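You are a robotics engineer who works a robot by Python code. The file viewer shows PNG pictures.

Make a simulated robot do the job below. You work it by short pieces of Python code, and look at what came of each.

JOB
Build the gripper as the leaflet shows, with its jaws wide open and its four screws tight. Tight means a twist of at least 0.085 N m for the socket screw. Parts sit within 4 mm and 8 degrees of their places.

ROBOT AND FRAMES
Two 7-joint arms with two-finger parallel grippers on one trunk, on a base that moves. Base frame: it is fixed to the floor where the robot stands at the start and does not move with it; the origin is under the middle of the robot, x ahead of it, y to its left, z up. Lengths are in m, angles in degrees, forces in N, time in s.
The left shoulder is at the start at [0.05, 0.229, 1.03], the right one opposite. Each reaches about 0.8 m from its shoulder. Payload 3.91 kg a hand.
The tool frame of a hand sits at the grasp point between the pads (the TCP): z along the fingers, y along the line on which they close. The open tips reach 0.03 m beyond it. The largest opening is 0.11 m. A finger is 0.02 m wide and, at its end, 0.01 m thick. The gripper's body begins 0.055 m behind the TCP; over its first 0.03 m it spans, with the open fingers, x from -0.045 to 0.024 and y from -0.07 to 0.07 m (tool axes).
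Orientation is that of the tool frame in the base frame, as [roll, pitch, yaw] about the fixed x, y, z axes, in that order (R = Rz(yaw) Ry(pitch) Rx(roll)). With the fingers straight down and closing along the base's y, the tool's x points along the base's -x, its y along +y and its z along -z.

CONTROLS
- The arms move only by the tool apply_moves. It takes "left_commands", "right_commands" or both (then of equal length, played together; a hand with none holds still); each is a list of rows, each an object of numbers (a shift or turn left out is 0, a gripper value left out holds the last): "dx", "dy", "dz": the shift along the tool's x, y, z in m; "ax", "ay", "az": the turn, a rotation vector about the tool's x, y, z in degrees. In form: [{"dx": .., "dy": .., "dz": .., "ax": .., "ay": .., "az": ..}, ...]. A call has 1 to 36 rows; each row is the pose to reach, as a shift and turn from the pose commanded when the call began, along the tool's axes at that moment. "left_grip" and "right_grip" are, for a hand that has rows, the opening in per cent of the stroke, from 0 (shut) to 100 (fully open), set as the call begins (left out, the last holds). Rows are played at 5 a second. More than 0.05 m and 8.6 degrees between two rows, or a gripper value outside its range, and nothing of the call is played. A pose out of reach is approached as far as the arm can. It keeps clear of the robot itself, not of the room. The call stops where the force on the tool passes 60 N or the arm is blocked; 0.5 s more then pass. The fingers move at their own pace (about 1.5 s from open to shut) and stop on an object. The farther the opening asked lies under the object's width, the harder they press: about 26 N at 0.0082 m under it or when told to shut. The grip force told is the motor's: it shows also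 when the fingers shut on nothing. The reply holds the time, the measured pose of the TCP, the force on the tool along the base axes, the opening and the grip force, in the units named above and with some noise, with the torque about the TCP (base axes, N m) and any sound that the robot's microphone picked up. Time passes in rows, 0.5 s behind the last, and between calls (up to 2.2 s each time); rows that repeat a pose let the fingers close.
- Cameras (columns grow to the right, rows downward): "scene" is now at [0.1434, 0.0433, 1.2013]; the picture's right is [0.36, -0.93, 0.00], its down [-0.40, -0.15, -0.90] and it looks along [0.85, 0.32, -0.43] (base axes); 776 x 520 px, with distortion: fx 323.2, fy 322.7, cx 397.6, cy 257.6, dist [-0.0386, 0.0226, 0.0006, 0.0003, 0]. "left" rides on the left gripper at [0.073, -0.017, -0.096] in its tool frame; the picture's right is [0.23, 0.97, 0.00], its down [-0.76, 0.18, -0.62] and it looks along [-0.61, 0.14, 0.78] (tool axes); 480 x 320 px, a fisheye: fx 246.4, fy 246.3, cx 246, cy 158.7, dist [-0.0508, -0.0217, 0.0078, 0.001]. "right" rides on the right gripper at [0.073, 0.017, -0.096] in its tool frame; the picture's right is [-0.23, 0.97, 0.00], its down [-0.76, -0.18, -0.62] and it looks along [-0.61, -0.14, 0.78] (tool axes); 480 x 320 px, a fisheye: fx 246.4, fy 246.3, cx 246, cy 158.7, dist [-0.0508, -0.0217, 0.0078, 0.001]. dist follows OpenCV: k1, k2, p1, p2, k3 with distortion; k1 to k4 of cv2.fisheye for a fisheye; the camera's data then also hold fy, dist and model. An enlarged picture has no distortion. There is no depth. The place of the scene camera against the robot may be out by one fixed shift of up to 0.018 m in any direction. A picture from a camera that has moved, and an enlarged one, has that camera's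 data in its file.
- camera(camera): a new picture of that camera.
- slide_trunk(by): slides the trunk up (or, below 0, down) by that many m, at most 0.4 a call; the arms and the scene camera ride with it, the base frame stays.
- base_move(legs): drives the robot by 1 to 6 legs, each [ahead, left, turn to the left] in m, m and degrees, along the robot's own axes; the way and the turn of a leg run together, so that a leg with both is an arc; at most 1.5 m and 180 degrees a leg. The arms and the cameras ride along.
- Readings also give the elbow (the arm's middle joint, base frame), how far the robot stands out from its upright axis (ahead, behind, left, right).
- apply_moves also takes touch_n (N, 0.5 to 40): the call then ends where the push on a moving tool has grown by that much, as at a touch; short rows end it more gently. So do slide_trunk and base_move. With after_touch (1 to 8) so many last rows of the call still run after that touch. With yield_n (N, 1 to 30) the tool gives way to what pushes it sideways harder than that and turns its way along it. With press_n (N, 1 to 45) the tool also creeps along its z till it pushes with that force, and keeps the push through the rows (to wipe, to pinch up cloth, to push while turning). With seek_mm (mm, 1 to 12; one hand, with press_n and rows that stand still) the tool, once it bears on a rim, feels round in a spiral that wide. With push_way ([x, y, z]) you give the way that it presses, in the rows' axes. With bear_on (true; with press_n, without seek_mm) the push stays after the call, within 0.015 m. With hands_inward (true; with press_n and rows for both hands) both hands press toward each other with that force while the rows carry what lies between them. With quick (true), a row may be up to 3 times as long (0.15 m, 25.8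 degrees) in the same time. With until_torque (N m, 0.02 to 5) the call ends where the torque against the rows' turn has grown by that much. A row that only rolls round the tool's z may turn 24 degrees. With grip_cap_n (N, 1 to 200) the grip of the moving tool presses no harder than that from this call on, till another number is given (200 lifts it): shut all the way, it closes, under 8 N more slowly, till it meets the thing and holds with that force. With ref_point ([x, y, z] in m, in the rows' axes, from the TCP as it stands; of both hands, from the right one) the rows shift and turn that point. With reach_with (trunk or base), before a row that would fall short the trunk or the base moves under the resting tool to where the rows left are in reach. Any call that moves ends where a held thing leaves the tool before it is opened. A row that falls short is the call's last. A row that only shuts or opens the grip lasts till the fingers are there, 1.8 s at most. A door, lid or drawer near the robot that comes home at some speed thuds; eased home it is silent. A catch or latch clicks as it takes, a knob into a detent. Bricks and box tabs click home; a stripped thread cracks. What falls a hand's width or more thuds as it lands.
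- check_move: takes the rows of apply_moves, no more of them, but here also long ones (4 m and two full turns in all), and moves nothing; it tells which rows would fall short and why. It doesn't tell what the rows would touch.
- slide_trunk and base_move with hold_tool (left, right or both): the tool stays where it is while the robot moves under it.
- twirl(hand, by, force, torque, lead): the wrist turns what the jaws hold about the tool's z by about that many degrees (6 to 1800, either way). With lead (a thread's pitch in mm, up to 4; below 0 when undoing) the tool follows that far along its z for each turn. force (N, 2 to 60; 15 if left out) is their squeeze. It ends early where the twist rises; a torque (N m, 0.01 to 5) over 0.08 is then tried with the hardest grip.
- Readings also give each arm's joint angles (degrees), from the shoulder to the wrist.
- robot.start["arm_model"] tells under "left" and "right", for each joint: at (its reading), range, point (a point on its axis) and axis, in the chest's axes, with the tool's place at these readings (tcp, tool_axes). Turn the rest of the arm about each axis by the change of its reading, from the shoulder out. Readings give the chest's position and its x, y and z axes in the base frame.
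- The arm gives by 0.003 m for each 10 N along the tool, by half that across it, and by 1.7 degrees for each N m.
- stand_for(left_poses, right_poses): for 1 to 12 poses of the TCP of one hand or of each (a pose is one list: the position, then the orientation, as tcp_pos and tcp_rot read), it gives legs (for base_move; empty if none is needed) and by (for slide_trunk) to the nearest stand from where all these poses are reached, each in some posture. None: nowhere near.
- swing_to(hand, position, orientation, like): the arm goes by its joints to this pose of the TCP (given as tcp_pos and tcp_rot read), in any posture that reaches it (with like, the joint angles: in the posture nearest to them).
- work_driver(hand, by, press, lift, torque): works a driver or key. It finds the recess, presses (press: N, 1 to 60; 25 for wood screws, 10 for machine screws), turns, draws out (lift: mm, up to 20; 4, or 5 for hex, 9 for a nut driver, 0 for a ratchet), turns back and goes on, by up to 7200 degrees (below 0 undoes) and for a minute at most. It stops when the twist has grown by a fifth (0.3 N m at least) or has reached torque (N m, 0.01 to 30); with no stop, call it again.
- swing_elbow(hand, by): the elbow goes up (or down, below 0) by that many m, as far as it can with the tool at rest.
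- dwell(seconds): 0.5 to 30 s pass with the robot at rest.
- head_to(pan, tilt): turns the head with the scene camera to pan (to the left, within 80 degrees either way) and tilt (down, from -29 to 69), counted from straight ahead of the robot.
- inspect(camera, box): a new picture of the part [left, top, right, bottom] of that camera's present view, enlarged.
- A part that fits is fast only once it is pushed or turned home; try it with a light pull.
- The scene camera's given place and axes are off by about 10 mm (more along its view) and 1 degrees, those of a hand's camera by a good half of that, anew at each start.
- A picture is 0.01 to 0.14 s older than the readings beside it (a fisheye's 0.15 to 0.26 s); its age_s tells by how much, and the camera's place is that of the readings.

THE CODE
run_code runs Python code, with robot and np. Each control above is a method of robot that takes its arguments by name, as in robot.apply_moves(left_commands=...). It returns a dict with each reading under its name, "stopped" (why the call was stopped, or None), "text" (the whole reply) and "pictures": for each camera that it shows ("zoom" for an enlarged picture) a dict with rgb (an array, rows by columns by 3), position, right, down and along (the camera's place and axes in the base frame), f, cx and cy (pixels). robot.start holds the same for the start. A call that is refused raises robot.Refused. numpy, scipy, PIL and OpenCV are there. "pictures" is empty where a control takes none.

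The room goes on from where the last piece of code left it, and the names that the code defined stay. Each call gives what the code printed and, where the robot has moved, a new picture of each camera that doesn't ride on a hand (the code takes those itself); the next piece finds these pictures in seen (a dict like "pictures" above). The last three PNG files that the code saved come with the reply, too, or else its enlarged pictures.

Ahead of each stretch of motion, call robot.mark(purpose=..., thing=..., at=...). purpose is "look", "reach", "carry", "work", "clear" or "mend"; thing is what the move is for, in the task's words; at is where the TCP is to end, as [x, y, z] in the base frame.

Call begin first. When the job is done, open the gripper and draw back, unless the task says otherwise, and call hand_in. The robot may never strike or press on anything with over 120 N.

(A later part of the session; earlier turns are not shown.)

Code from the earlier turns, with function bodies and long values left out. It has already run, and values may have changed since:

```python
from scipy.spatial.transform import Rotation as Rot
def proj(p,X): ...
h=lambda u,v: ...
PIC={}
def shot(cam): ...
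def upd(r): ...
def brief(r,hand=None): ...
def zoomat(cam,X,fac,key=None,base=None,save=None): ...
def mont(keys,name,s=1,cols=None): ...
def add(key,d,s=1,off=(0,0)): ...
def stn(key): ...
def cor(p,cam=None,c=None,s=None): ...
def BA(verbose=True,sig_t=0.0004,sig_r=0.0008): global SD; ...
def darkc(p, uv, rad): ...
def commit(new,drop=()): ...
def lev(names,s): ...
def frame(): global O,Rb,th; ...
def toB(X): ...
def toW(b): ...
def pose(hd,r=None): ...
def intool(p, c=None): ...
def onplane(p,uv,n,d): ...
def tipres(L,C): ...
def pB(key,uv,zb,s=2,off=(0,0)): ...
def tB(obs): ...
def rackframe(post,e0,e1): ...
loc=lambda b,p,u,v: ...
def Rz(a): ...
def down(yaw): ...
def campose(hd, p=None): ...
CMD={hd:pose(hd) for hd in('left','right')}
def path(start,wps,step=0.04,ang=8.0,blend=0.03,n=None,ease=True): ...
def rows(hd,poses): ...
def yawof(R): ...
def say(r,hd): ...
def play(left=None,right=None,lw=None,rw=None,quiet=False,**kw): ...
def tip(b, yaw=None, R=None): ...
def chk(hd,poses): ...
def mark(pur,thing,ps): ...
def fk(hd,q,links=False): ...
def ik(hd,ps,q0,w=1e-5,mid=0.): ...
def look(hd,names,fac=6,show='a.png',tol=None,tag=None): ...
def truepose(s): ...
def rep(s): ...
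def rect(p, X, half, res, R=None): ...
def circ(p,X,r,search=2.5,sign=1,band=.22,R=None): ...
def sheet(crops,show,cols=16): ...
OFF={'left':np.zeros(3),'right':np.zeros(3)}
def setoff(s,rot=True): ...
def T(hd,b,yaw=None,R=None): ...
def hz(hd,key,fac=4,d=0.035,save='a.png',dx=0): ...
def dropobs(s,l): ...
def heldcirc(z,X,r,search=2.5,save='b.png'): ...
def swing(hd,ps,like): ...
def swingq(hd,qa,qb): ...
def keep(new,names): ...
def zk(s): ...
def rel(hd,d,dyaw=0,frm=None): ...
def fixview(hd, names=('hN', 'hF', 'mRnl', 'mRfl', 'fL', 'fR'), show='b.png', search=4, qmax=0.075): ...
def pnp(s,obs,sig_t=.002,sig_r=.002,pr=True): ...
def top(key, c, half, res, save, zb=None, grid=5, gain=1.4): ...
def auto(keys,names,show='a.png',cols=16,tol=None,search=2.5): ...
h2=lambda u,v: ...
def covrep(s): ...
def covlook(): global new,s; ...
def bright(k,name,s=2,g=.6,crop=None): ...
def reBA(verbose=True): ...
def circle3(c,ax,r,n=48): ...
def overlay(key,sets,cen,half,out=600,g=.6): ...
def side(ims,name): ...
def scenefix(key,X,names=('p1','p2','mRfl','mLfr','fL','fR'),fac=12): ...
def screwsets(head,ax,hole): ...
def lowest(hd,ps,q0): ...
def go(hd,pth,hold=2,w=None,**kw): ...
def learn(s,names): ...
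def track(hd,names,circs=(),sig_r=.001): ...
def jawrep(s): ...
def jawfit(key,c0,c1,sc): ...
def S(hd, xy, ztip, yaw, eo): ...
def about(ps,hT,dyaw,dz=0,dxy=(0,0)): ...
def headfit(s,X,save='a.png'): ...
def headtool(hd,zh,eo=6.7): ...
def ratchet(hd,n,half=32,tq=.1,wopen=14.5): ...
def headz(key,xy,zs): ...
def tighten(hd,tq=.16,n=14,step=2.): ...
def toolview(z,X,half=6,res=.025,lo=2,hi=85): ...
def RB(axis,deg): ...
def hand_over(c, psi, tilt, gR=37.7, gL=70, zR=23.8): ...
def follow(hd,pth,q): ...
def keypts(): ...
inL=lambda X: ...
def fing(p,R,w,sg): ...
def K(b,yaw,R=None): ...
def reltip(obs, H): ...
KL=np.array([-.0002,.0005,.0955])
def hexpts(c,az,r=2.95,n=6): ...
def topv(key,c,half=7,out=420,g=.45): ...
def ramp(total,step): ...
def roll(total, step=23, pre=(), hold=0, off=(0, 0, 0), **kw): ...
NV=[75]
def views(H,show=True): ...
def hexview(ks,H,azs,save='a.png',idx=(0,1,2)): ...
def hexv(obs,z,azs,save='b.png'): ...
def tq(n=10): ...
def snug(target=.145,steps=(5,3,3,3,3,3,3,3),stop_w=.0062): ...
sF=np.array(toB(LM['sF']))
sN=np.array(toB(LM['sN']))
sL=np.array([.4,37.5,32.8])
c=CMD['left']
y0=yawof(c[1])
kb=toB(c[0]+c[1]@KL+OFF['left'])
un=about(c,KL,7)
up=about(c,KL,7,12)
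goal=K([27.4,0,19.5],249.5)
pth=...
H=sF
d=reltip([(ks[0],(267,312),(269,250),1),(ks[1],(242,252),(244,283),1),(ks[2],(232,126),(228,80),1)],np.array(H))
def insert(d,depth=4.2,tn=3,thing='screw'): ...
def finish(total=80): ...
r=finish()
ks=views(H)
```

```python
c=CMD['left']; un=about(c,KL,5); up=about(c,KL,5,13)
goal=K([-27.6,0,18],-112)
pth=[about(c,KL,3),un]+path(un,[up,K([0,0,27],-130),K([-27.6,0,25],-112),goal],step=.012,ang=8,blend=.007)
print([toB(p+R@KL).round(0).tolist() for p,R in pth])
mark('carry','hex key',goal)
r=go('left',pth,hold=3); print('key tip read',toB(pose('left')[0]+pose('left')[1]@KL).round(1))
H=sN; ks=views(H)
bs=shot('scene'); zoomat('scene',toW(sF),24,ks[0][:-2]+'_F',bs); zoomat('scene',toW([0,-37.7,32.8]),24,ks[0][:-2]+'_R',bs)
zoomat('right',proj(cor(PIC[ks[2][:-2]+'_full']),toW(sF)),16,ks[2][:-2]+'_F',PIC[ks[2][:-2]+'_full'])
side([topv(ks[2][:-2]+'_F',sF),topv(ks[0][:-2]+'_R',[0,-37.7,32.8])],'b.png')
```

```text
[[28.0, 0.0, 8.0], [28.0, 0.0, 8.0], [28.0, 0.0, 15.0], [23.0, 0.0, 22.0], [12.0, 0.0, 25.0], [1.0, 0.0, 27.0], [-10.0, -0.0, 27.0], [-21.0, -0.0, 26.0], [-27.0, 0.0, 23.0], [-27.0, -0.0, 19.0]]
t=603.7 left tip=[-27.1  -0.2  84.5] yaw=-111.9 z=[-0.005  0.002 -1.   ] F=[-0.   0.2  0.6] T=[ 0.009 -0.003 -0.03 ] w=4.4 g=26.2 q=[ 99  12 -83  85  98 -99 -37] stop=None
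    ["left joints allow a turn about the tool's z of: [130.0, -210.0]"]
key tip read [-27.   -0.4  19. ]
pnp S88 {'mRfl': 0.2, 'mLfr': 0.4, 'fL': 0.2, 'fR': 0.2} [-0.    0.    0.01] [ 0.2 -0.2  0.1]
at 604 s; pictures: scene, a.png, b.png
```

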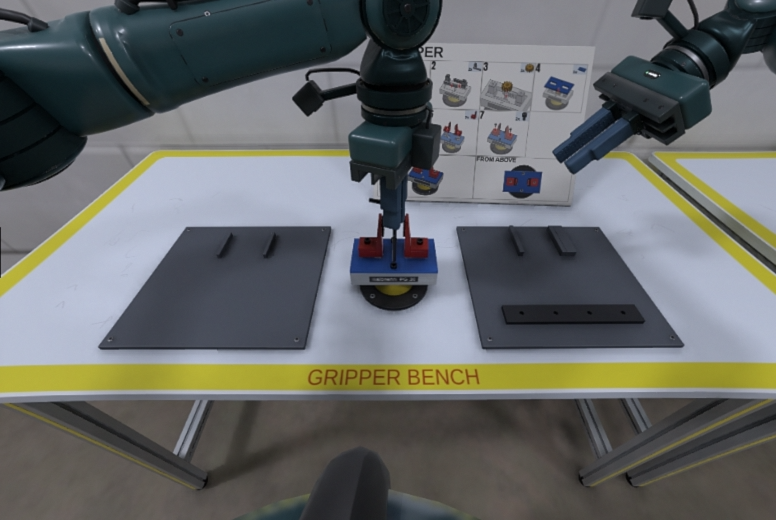

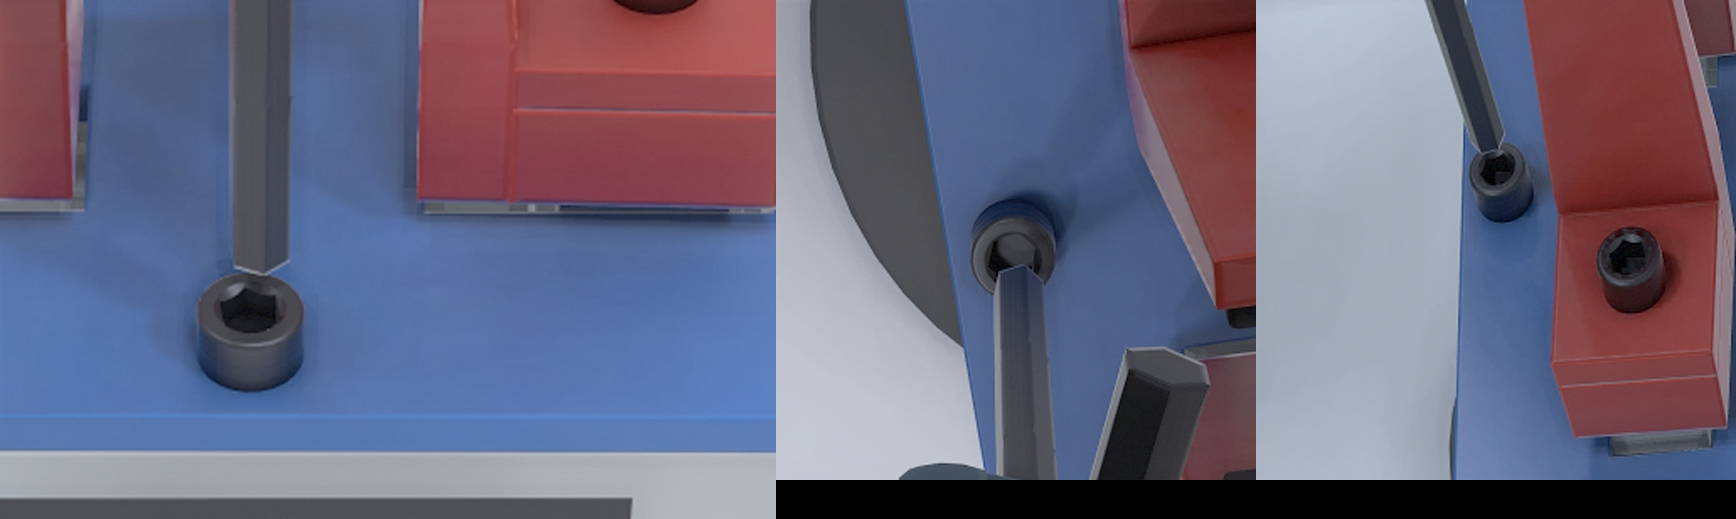

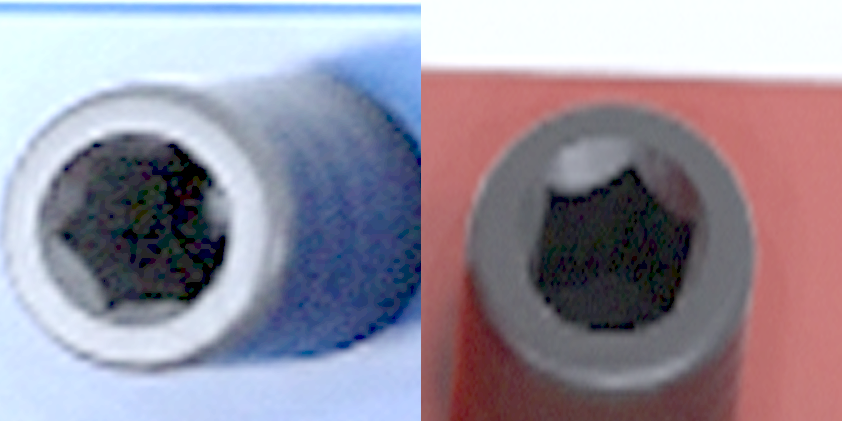

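```python
d=reltip([(ks[0],(251,309),(262,256),1),(ks[1],(237,257),(242,286),1),(ks[2],(241,173),(232,138),1)],np.array(H))
dep=insert(d,thing='cover screw')
def snug(target=.145,steps=(5,3,3),stop_w=.0062):
    log=[]
    for a in steps:
        c=CMD['left']; r=upd(robot.apply_moves(left_commands=[dict(az=a*.6),dict(az=a),dict(az=a)]))
        CMD['left']=(c[0],c[1]@Rot.from_euler('z',a,degrees=True).as_matrix())
        tz=r['left_ft_torque'][2]; log.append(tz); say(r,'left')
        if tz>=target or r['stopped'] or r['left_width']>stop_w: break
    return log
if dep>2.8:
    r=finish()
    if r['left_ft_torque'][2]<.14: lg=snug(target=.135,steps=(8,5,5))
ks=views(H)
```

```text
tip - head [ 0.26 -0.66  7.02] res [np.float64(0.51), np.float64(0.11), np.float64(0.47)]
t=605.7 left tip=[-28.3   0.5  74.3] yaw=-111.9 z=[-0.003  0.001 -1.   ] F=[ 0.6 -0.7  0.4] T=[-0.035 -0.041 -0.04 ] w=4.4 g=26.3 q=[ 98  12 -84  86  98 -99 -37] stop=None
    ["left joints allow a turn about the tool's z of: [130.0, -210.0]"]
   depth about 3.2 key tip read [-28.1   0.3   8.8]
t=609.5 left tip=[-29.5  -0.6  74.1] yaw=-138.3 z=[ 0.005 -0.    -1.   ] F=[0.7 0.5 0.9] T=[ 0.035 -0.022  0.01 ] w=4.5 g=25.4 q=[  97   12  -82   86   96 -100  -63] stop=stopped in row 11 (left hand): the torque grew by the amount asked; the commanded pose is now the measured one
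    ["left joints allow a turn about the tool's z of: [110.0, -260.0]", 'stopped in row 11 (left hand): the torque grew by the amount asked; the commanded pose is now the measured one']
   key tip read [-29.   -1.1   8.6]
   turned 26.4 []
t=610.3 left tip=[-29.4  -0.6  74.1] yaw=-146.4 z=[ 0.006 -0.002 -1.   ] F=[ 1.5  0.  -3. ] T=[ 0.    -0.095  0.14 ] w=4.5 g=26.6 q=[  96   12  -82   87   95 -100  -71] stop=None
    ["left joints allow a turn about the tool's z of: [100.0, -240.0]"]
pnp S89 {'mRfl': 0.2, 'mLfr': 0.3, 'fL': 0.3, 'fR': 0.1} [-0.  0.  0.] [ 0.3 -0.2  0.1]
at 610 s; pictures: scene, a.png
```

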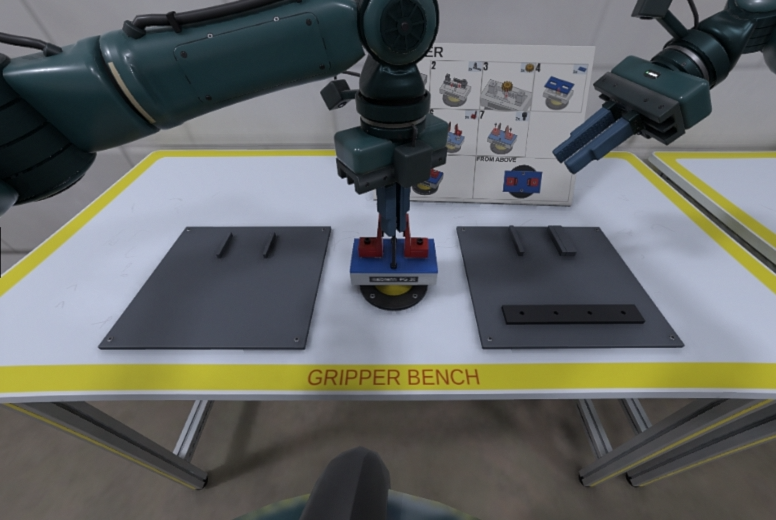

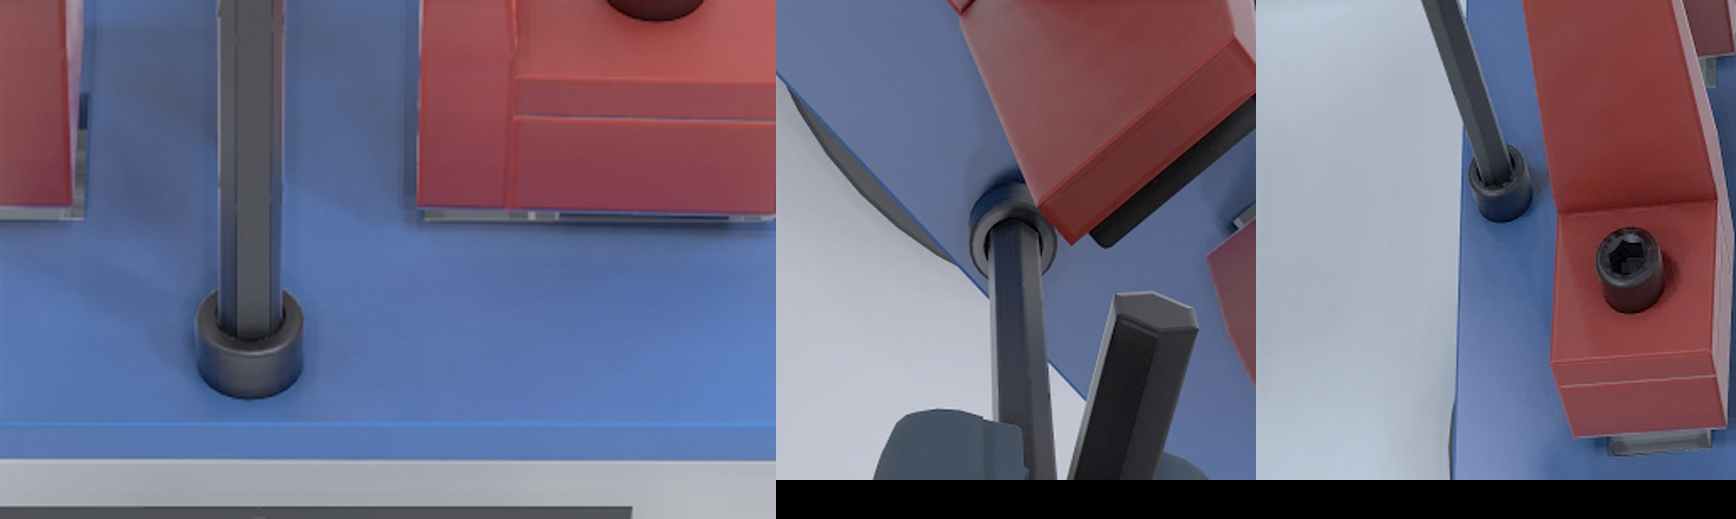

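```python
lg=snug(steps=(5,))
c=CMD['left']; un=about(c,KL,5); up=about(c,KL,5,13)
goal=K([0.2,37.5,40],-111.5)
pth=[about(c,KL,3),un]+path(un,[up,K([-28,18,38],-135),K([-23,37,46],-122),K([0.2,37.5,47],-111.5),goal],step=.012,ang=8,blend=.007)
print([toB(p+R@KL).round(0).tolist() for p,R in pth])
mark('carry','hex key',goal)
r=go('left',pth,hold=3); print('key tip read',toB(pose('left')[0]+pose('left')[1]@KL).round(1))
H=sL; ks=views(H)
bs=shot('scene'); zoomat('scene',toW(sN),24,ks[0][:-2]+'_N',bs); side([topv(ks[0][:-2]+'_N',sN),topv(ks[0],sL)],'b.png')
```

```text
t=611.1 left tip=[-29.2  -0.5  74.1] yaw=-151.4 z=[ 0.006 -0.007 -1.   ] F=[-0.9 -1.6 -0.7] T=[-0.101  0.044  0.17 ] w=4.5 g=25.8 q=[  96   12  -81   87   95 -100  -76] stop=None
    ["left joints allow a turn about the tool's z of: [90.0, -250.0]"]
[[-29.0, -1.0, 9.0], [-29.0, -1.0, 9.0], [-29.0, -1.0, 16.0], [-29.0, 3.0, 25.0], [-28.0, 12.0, 33.0], [-27.0, 21.0, 40.0], [-24.0, 31.0, 45.0], [-17.0, 37.0, 47.0], [-5.0, 37.0, 48.0], [0.0, 37.0, 45.0], [1.0, 38.0, 41.0]]
t=613.9 left tip=[  1.6  39.8 105.4] yaw=-111.7 z=[-0.001  0.002 -1.   ] F=[ 0.7 -0.2 -0.8] T=[-0.006  0.013 -0.01 ] w=4.4 g=26.2 q=[ 102   16  -85   81  101 -101  -45] stop=None
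    ["left joints allow a turn about the tool's z of: [120.0, -220.0]"]
key tip read [ 2.  39.6 39.9]
pnp S90 {'mRfl': 0.1, 'mLfr': 0.4, 'fL': 0.2, 'fR': 0.1} [-0.01 -0.    0.01] [ 0.1 -0.2  0.1]
at 614 s; pictures: scene, a.png, b.png
```

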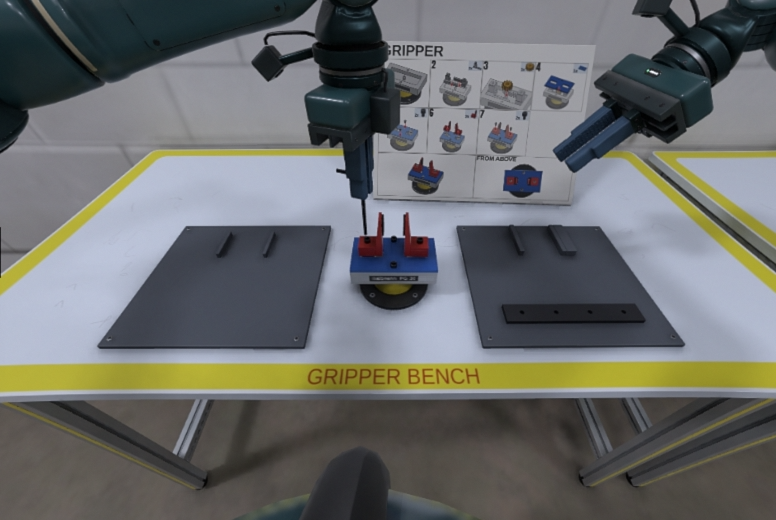

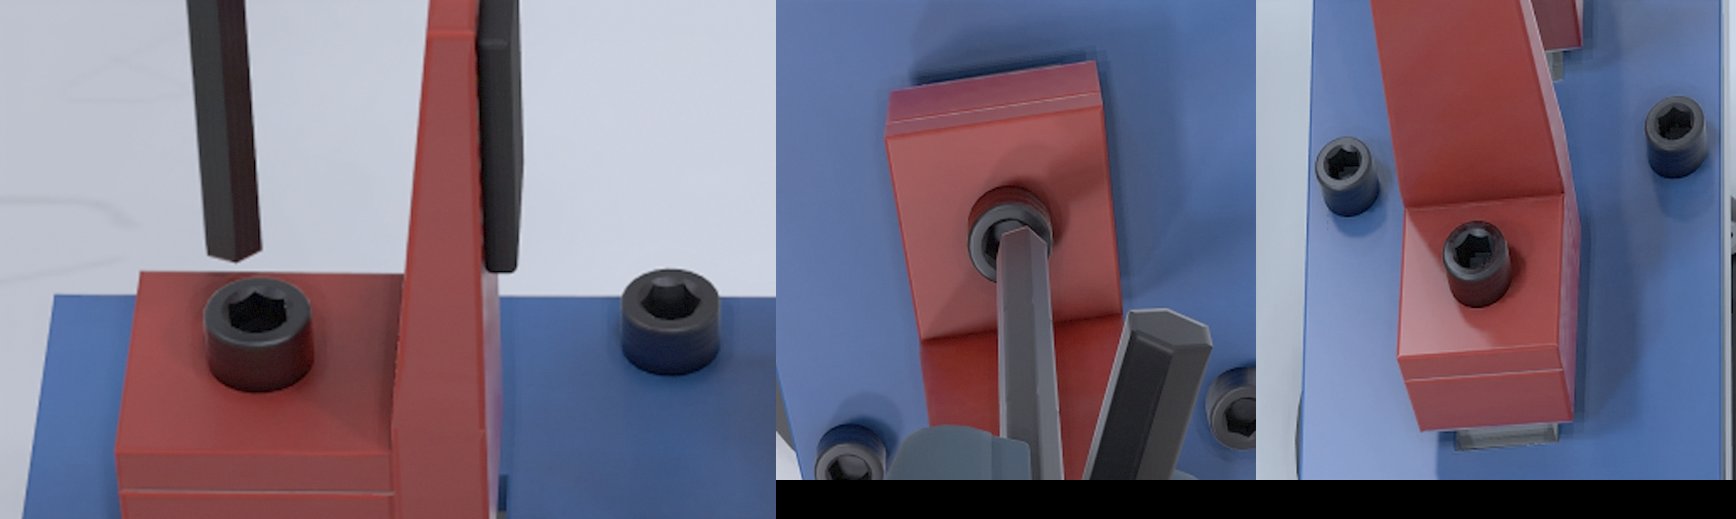

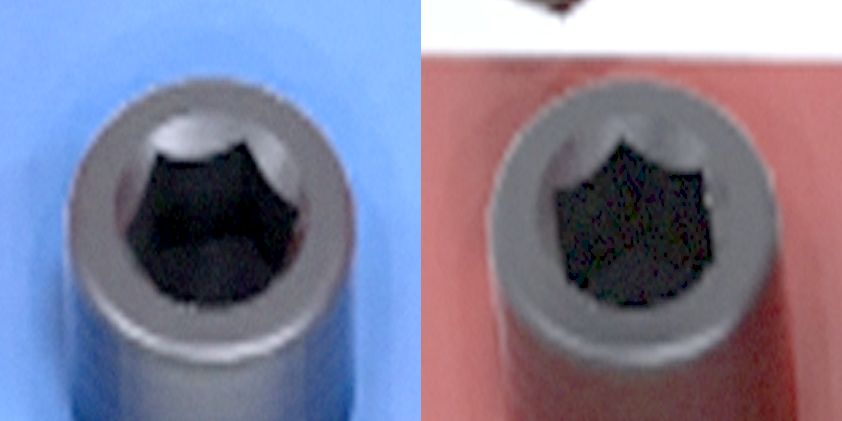

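```python
d=reltip([(ks[0],(257,309),(234,245),1),(ks[1],(234,242),(246,250),1)],np.array(H))
dep=insert(d*np.array([.8,.85,1]),thing='jaw screw')
if dep>2.8:
    r=finish()
    if r['left_ft_torque'][2]<.14: lg=snug(target=.15,steps=(10,5,5))
ks=views(H)
```

```text
tip - head [1.42 1.62 6.5 ] res [np.float64(0.19), np.float64(0.19)]
t=615.9 left tip=[ 0.7 37.5 95.8] yaw=-111.7 z=[-0.001  0.002 -1.   ] F=[ 0.2 -0.6  0.6] T=[-0.003 -0.009  0.01 ] w=4.4 g=25.8 q=[ 102   16  -85   82  100 -100  -44] stop=None
    ["left joints allow a turn about the tool's z of: [130.0, -220.0]"]
   depth about 3.1 key tip read [ 1.  37.3 30.3]
t=620.0 left tip=[ 0.6 37.5 95.8] yaw=-142.6 z=[ 0.002 -0.003 -1.   ] F=[ 0.1 -0.3  0.8] T=[ 0.016 -0.016  0.01 ] w=4.5 g=26.3 q=[ 100   16  -83   82   99 -101  -75] stop=stopped in row 13 (left hand): the torque grew by the amount asked; the commanded pose is now the measured one
    ["left joints allow a turn about the tool's z of: [90.0, -250.0]", 'stopped in row 13 (left hand): the torque grew by the amount asked; the commanded pose is now the measured one']
   key tip read [ 0.9 36.8 30.3]
   turned 30.9 []
t=620.8 left tip=[ 0.7 37.5 95.8] yaw=-152.3 z=[ 0.003 -0.002 -1.   ] F=[-0.1  0.1 -0.7] T=[0.009 0.028 0.11 ] w=4.5 g=25.7 q=[ 100   16  -82   82   98 -101  -84] stop=None
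    ["left joints allow a turn about the tool's z of: [80.0, -260.0]"]
t=621.5 left tip=[ 0.9 37.4 95.8] yaw=-157.5 z=[ 0.001 -0.003 -1.   ] F=[-0.5  0.1 -0.6] T=[-0.013 -0.038  0.16 ] w=4.5 g=26.4 q=[ 100   16  -82   82   98 -101  -90] stop=None
    ["left joints allow a turn about the tool's z of: [80.0, -290.0]"]
pnp S91 {'mRfl': 0.3, 'mLfr': 0.4, 'fL': 0.2, 'fR': 0.2} [-0.  0.  0.] [ 0.2 -0.3  0.1]
at 621 s; pictures: scene, a.png
```

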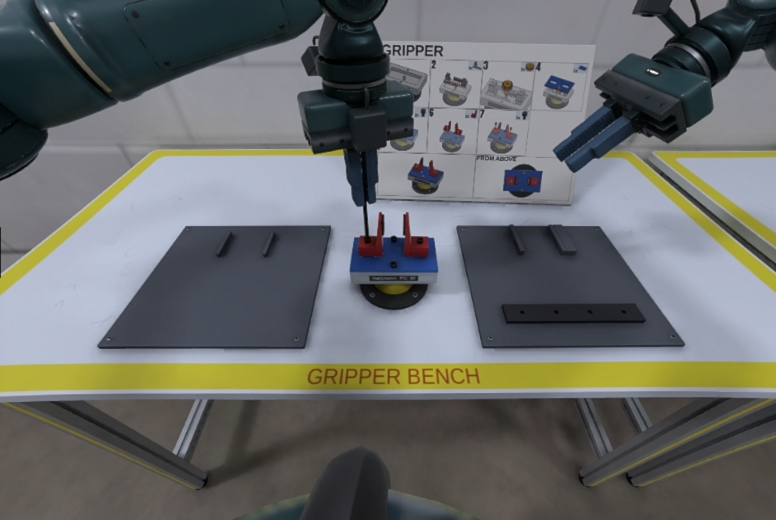

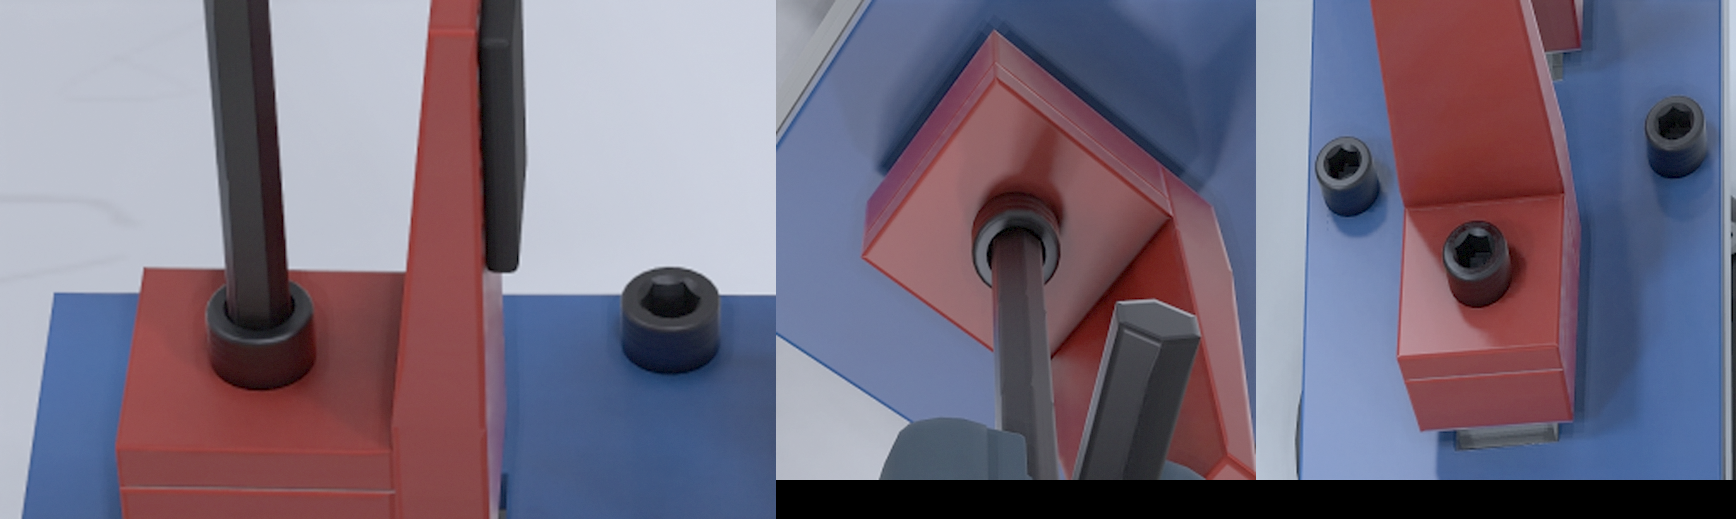

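```python
c=CMD['left']; un=about(c,KL,5); e=rel('left',[0,5.5,0],frm=un)
mark('work','jaw',e)
r=go('left',[about(c,KL,3),un],hold=0)
r=go('left',path(un,[e],step=.0006,ease=False),hold=2,touch_n=2.5); print('key tip read',toB(pose('left')[0]+pose('left')[1]@KL).round(1))
scenefix('S92_z',toW([0,0,25]),names=('mRfl','mLfr','fL','fR'),fac=7); bright('S92_z',None,1,.7).save('a.png')
top('S92_z',[0,0,32.8],60,.12,'b.png',gain=1.8)
```

```text
t=622.1 left tip=[ 0.8 37.5 95.8] yaw=-152.8 z=[ 0.001 -0.002 -1.   ] F=[ 0.6 -0.4  0.3] T=[-0.     0.032  0.02 ] w=4.5 g=25.9 q=[ 100   16  -82   82   98 -101  -85] stop=None
    ["left joints allow a turn about the tool's z of: [80.0, -260.0]"]
t=624.8 left tip=[-0.5 41.8 96.1] yaw=-152.5 z=[ 0.001 -0.013 -1.   ] F=[-0.6 -0.8  0.5] T=[-0.047  0.016 -0.06 ] w=4.5 g=26.1 q=[  99   17  -82   83   98 -101  -85] stop=stopped in row 11 (left hand): the force on the tool changed by as much as was asked; the commanded pose now lies on the row's line, as far along as the tool got
    ["left joints allow a turn about the tool's z of: [80.0, -260.0]", "stopped in row 11 (left hand): the force on the tool changed by as much as was asked; the commanded pose now lies on the row's line, as far along as the tool got"]
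key tip read [-0.4 40.4 30.6]
pnp S92 {'mRfl': 0.3, 'mLfr': 0.4, 'fL': 0.2, 'fR': 0.3} [-0.  0.  0.] [ 0.2 -0.3  0.1]
at 625 s; pictures: scene, a.png, b.png
```

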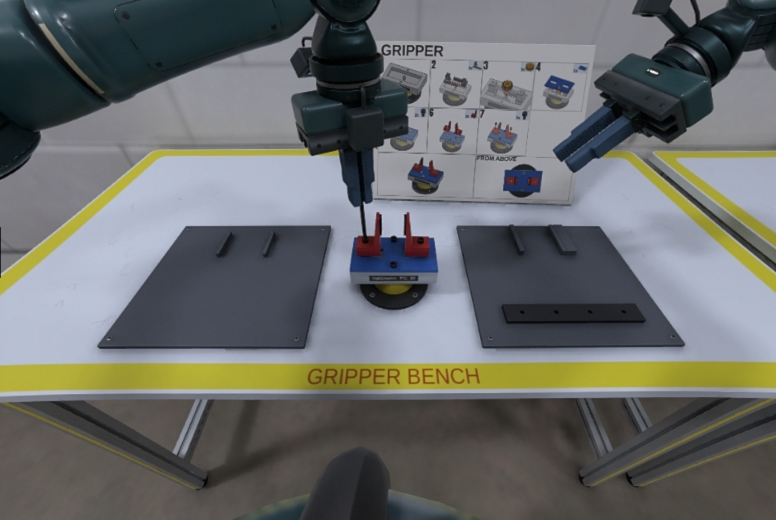

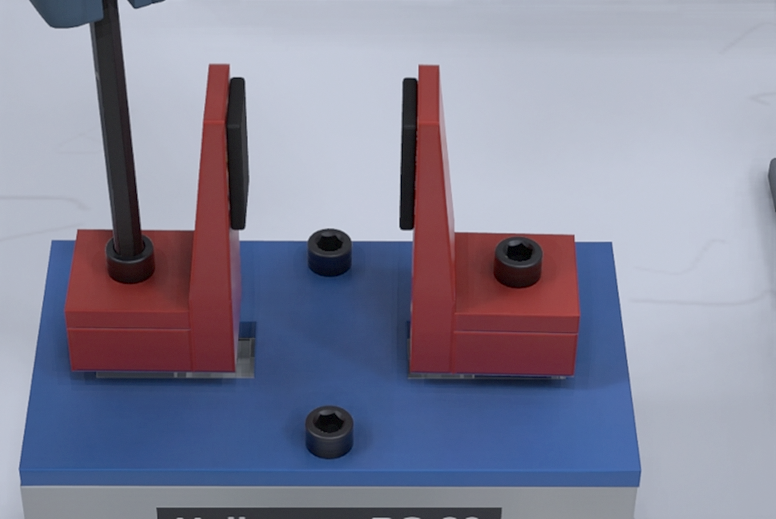

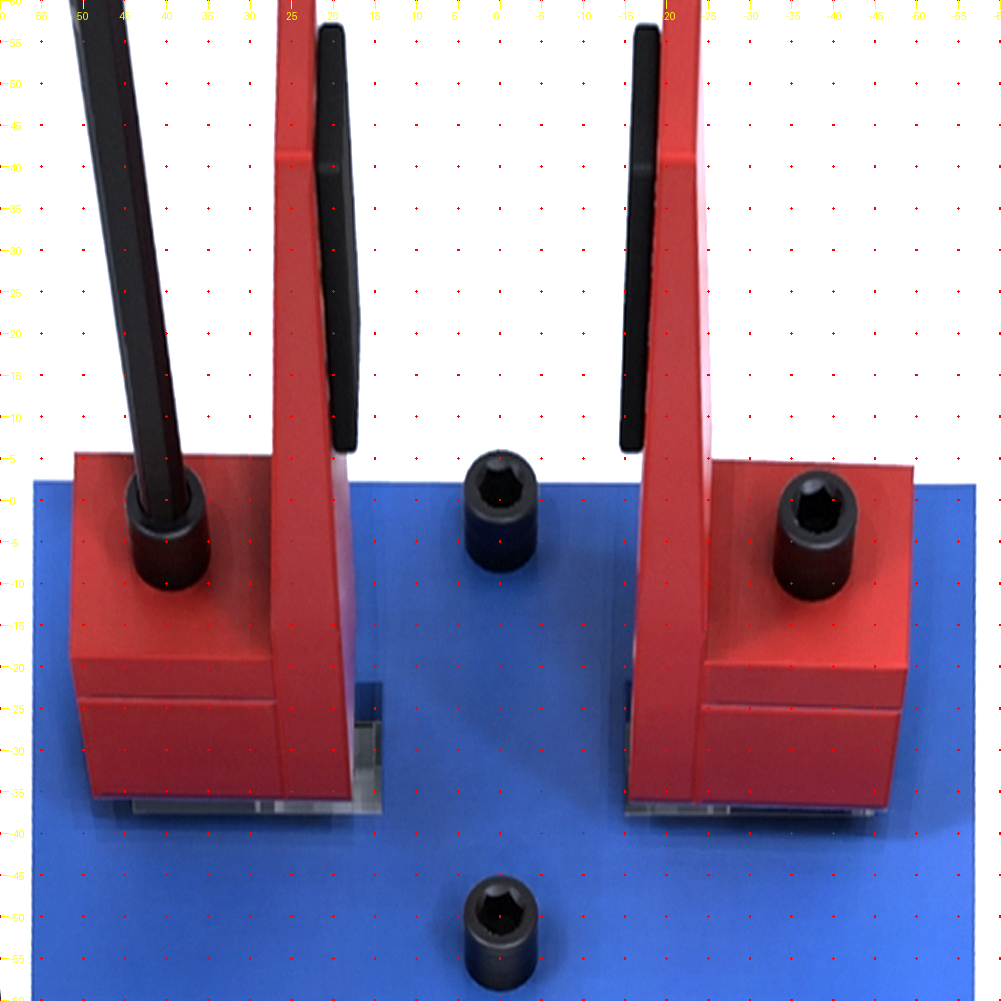

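```python
c=CMD['left']; up=rel('left',[0,0,12])
goal=K([0,-38.0,40],-135.7)
pth=path(c,[up,K([-24,34,46],-148),K([-24,-31,46],-138),K([-1,-38,47],-135.7),goal],step=.016,ang=8,blend=.01)
print([toB(p+R@KL).round(0).tolist() for p,R in pth])
mark('carry','hex key',goal)
r=go('left',[rel('left',[0,0,3])]+pth,hold=3); print('key tip read',toB(pose('left')[0]+pose('left')[1]@KL).round(1))
NV[0]=93; H=np.array([0,-38.2,32.8]); ks=views(H)
```

```text
[[-1.0, 40.0, 39.0], [-12.0, 37.0, 45.0], [-23.0, 30.0, 47.0], [-24.0, 16.0, 47.0], [-24.0, 1.0, 47.0], [-24.0, -15.0, 47.0], [-22.0, -29.0, 47.0], [-10.0, -35.0, 48.0], [-1.0, -38.0, 46.0], [0.0, -38.0, 41.0]]
t=627.6 left tip=[ -1.  -37.1 105. ] yaw=-136.0 z=[ 0.001  0.004 -1.   ] F=[ 0.1  0.8 -0.1] T=[-0.016  0.016  0.03 ] w=4.4 g=26.2 q=[ 102    3  -83   70   99 -101  -67] stop=None
    ["left joints allow a turn about the tool's z of: [100.0, -240.0]"]
key tip read [ -0.7 -37.4  39.5]
pnp S93 {'mRfl': 0.3, 'mLfr': 0.4, 'fL': 0.2, 'fR': 0.2} [-0.  0.  0.] [ 0.2 -0.2  0. ]
at 628 s; pictures: scene, a.png
```

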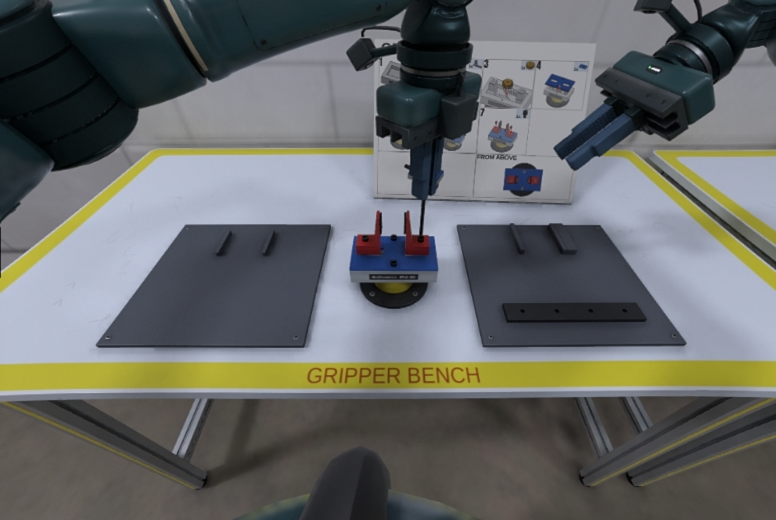

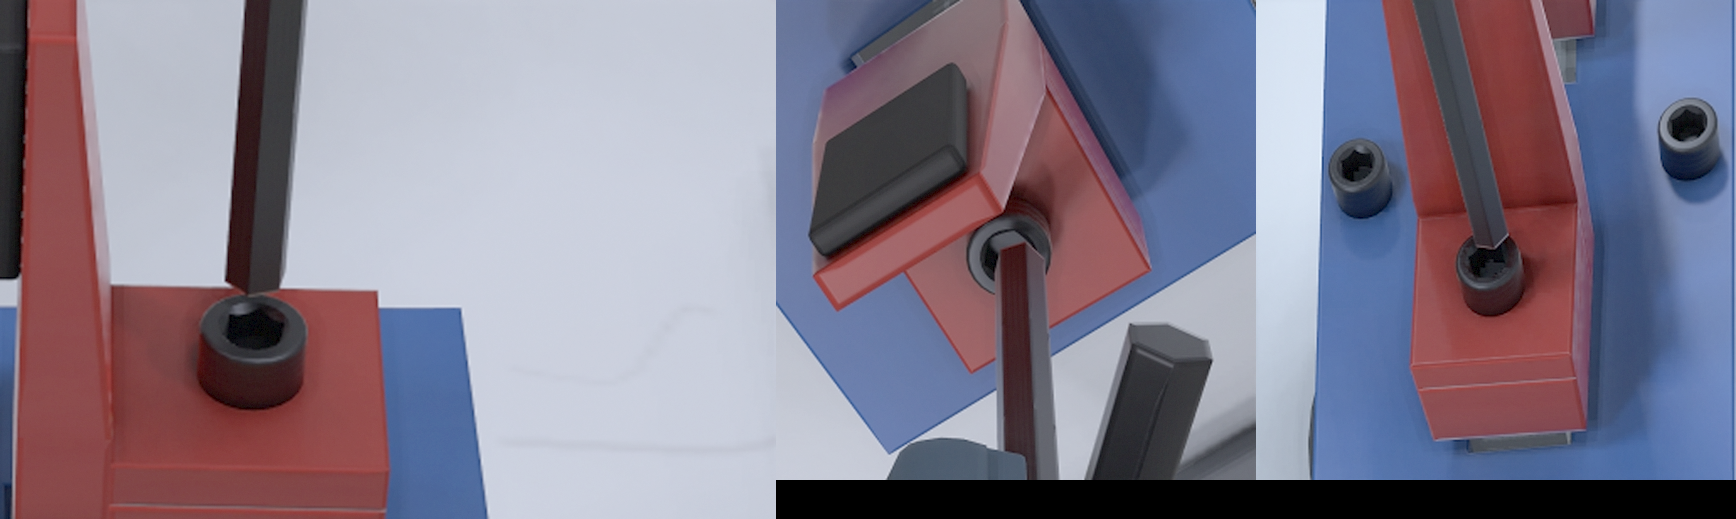

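```python
d=reltip([(ks[0],(253,325),(254,277),1),(ks[1],(233,256),(244,266),1),(ks[2],(232,262),(234,232),1)],np.array(H))
dep=insert(d*np.array([.8,.8,1]),thing='jaw screw')
if dep>2.6:
    r=roll(17,step=4,hold=1,until_torque=.25)
    c=CMD['left']; un=about(c,KL,5); e=rel('left',[0,-5.5,0],frm=un)
    mark('work','jaw',e)
    r=go('left',[about(c,KL,3),un],hold=0)
    r=go('left',path(un,[e],step=.0006,ease=False),hold=2,touch_n=2.5); print('key tip read',toB(pose('left')[0]+pose('left')[1]@KL).round(1))
scenefix('S94_z',toW([0,0,25]),names=('mRfl','mLfr','fL','fR'),fac=7); bright('S94_z',None,1,.7).save('a.png')
top('S94_z',[0,0,32.8],60,.12,'b.png',gain=1.8)
```

```text
tip - head [1.24 0.2  4.96] res [np.float64(0.27), np.float64(0.2), np.float64(0.27)]
t=629.6 left tip=[ -1.1 -37.2  97.7] yaw=-136.0 z=[ 0. -0. -1.] F=[-0.1 -0.8  0.8] T=[-0.006  0.013 -0.01 ] w=4.4 g=26.3 q=[ 101    3  -84   71   98 -100  -66] stop=None
    ["left joints allow a turn about the tool's z of: [100.0, -240.0]"]
   depth about 2.3 key tip read [ -0.9 -37.7  32.2]
pnp S94 {'mRfl': 0.3, 'mLfr': 0.4, 'fL': 0.2, 'fR': 0.3} [-0.  0.  0.] [ 0.3 -0.3  0. ]
at 630 s; pictures: scene, a.png, b.png
```

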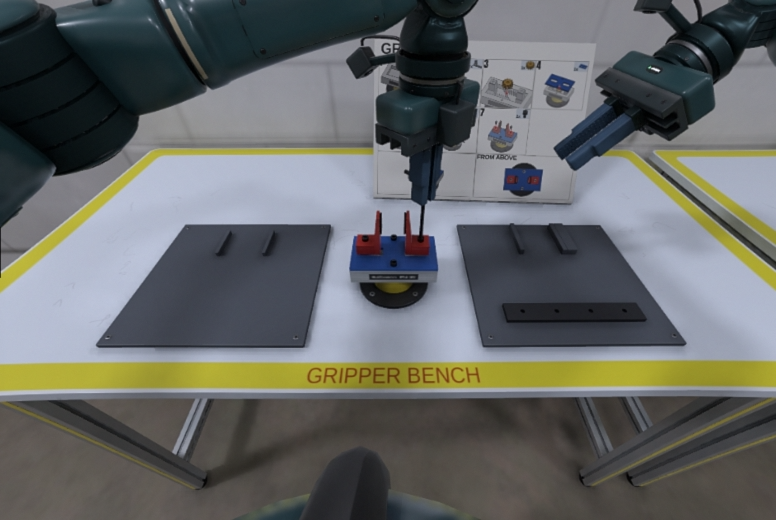

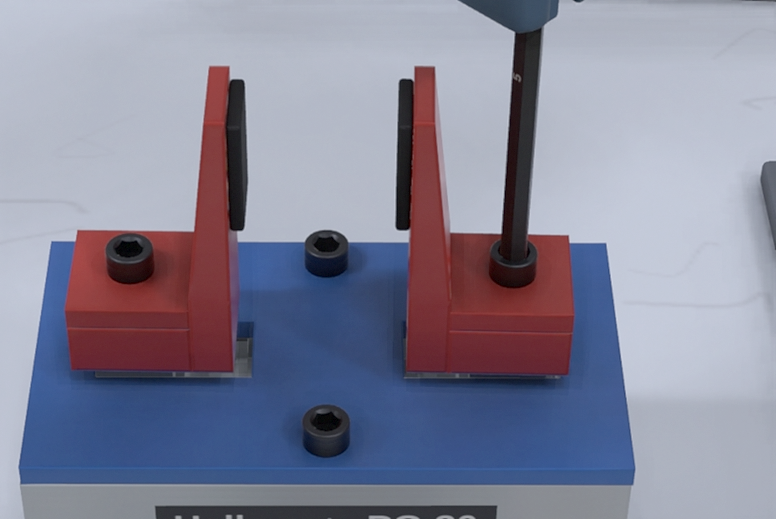

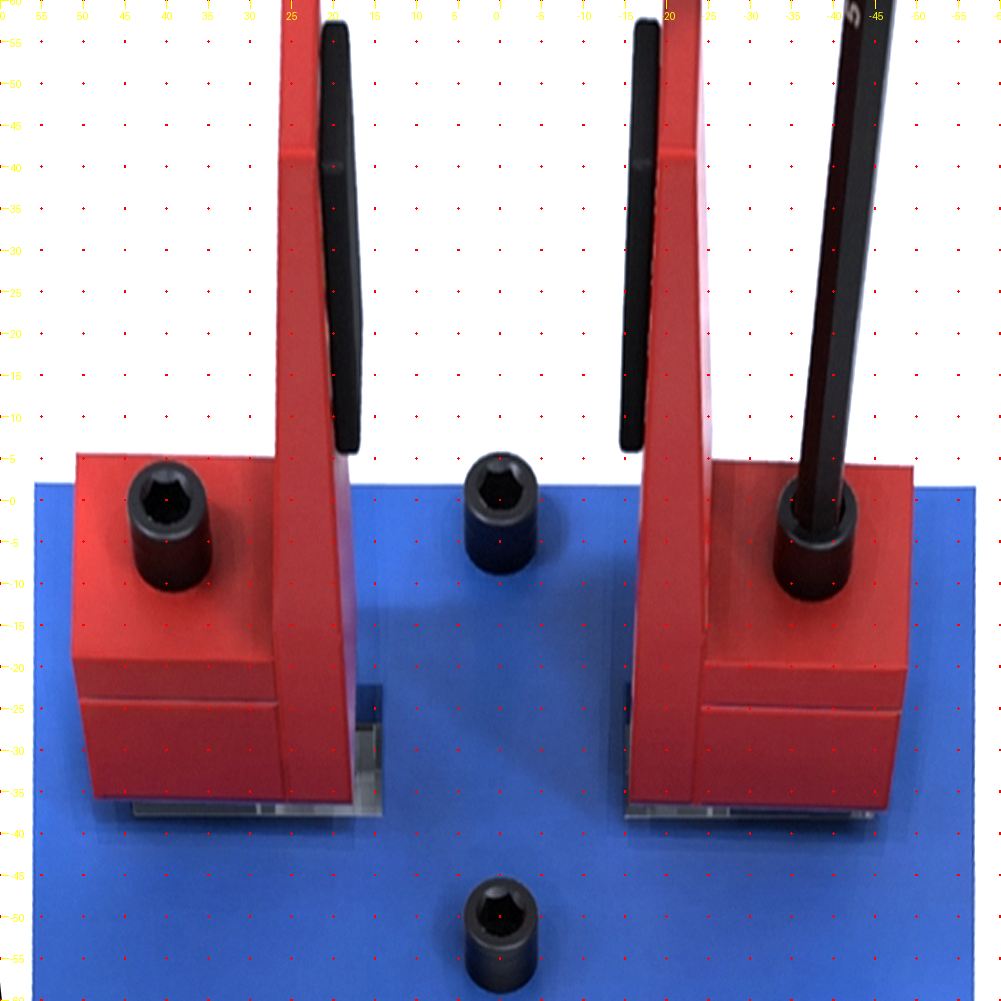

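```python
e=rel('left',[0,0,-1.6]); mark('work','jaw screw',e)
r=go('left',path(CMD['left'],[e],step=.0008,ease=False),hold=0,touch_n=3)
r=roll(17,step=4,hold=1,until_torque=.25)
c=CMD['left']; un=about(c,KL,5); e=rel('left',[0,-5.5,0],frm=un)
mark('work','jaw',e)
r=go('left',[about(c,KL,3),un],hold=0)
r=go('left',path(un,[e],step=.0006,ease=False),hold=2,touch_n=2.5); print('key tip read',toB(pose('left')[0]+pose('left')[1]@KL).round(1))
scenefix('S95_z',toW([0,0,25]),names=('mRfl','mLfr','fL','fR'),fac=7); bright('S95_z',None,1,.7).save('a.png')
top('S95_z',[0,0,32.8],60,.12,'b.png',gain=1.8)
```

```text
t=630.5 left tip=[ -1.4 -38.6  96.4] yaw=-136.0 z=[ 0.001  0.001 -1.   ] F=[-0.2 -0.3  3. ] T=[-0.     0.063 -0.01 ] w=4.4 g=26.3 q=[ 101    3  -84   71   98 -100  -66] stop=None
    ["left joints allow a turn about the tool's z of: [100.0, -240.0]"]
t=632.8 left tip=[ -0.4 -37.2  96. ] yaw=-153.0 z=[-0.     0.004 -1.   ] F=[ 0.4 -1.3 -0.1] T=[-0.126 -0.032  0.14 ] w=4.5 g=26.1 q=[ 100    3  -82   70   97 -101  -83] stop=None
    ["left joints allow a turn about the tool's z of: [80.0, -260.0]"]
   key tip read [ -0.3 -37.5  30.5]
t=633.6 left tip=[ -0.8 -36.7  96.1] yaw=-148.0 z=[-0.  0. -1.] F=[ 0.1 -0.3 -1.1] T=[-0.035  0.022 -0.02 ] w=4.4 g=26.1 q=[ 100    3  -82   71   97 -101  -78] stop=None
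    ["left joints allow a turn about the tool's z of: [90.0, -250.0]"]
t=636.1 left tip=[ -0.4 -41.7  96.5] yaw=-147.9 z=[ 0.003  0.002 -1.   ] F=[0.4 0.4 0.5] T=[0.085 0.003 0.04 ] w=4.4 g=26.1 q=[ 100    2  -82   70   97 -101  -78] stop=stopped in row 10 (left hand): the force on the tool changed by as much as was asked; the commanded pose now lies on the row's line, as far along as the tool got
    ["left joints allow a turn about the tool's z of: [90.0, -250.0]", "stopped in row 10 (left hand): the force on the tool changed by as much as was asked; the commanded pose now lies on the row's line, as far along as the tool got"]
key tip read [ -0.1 -42.1  31. ]
pnp S95 {'mRfl': 0.3, 'mLfr': 0.3, 'fL': 0.2, 'fR': 0.3} [-0.  0.  0.] [ 0.3 -0.2  0. ]
at 636 s; pictures: scene, a.png, b.png
```

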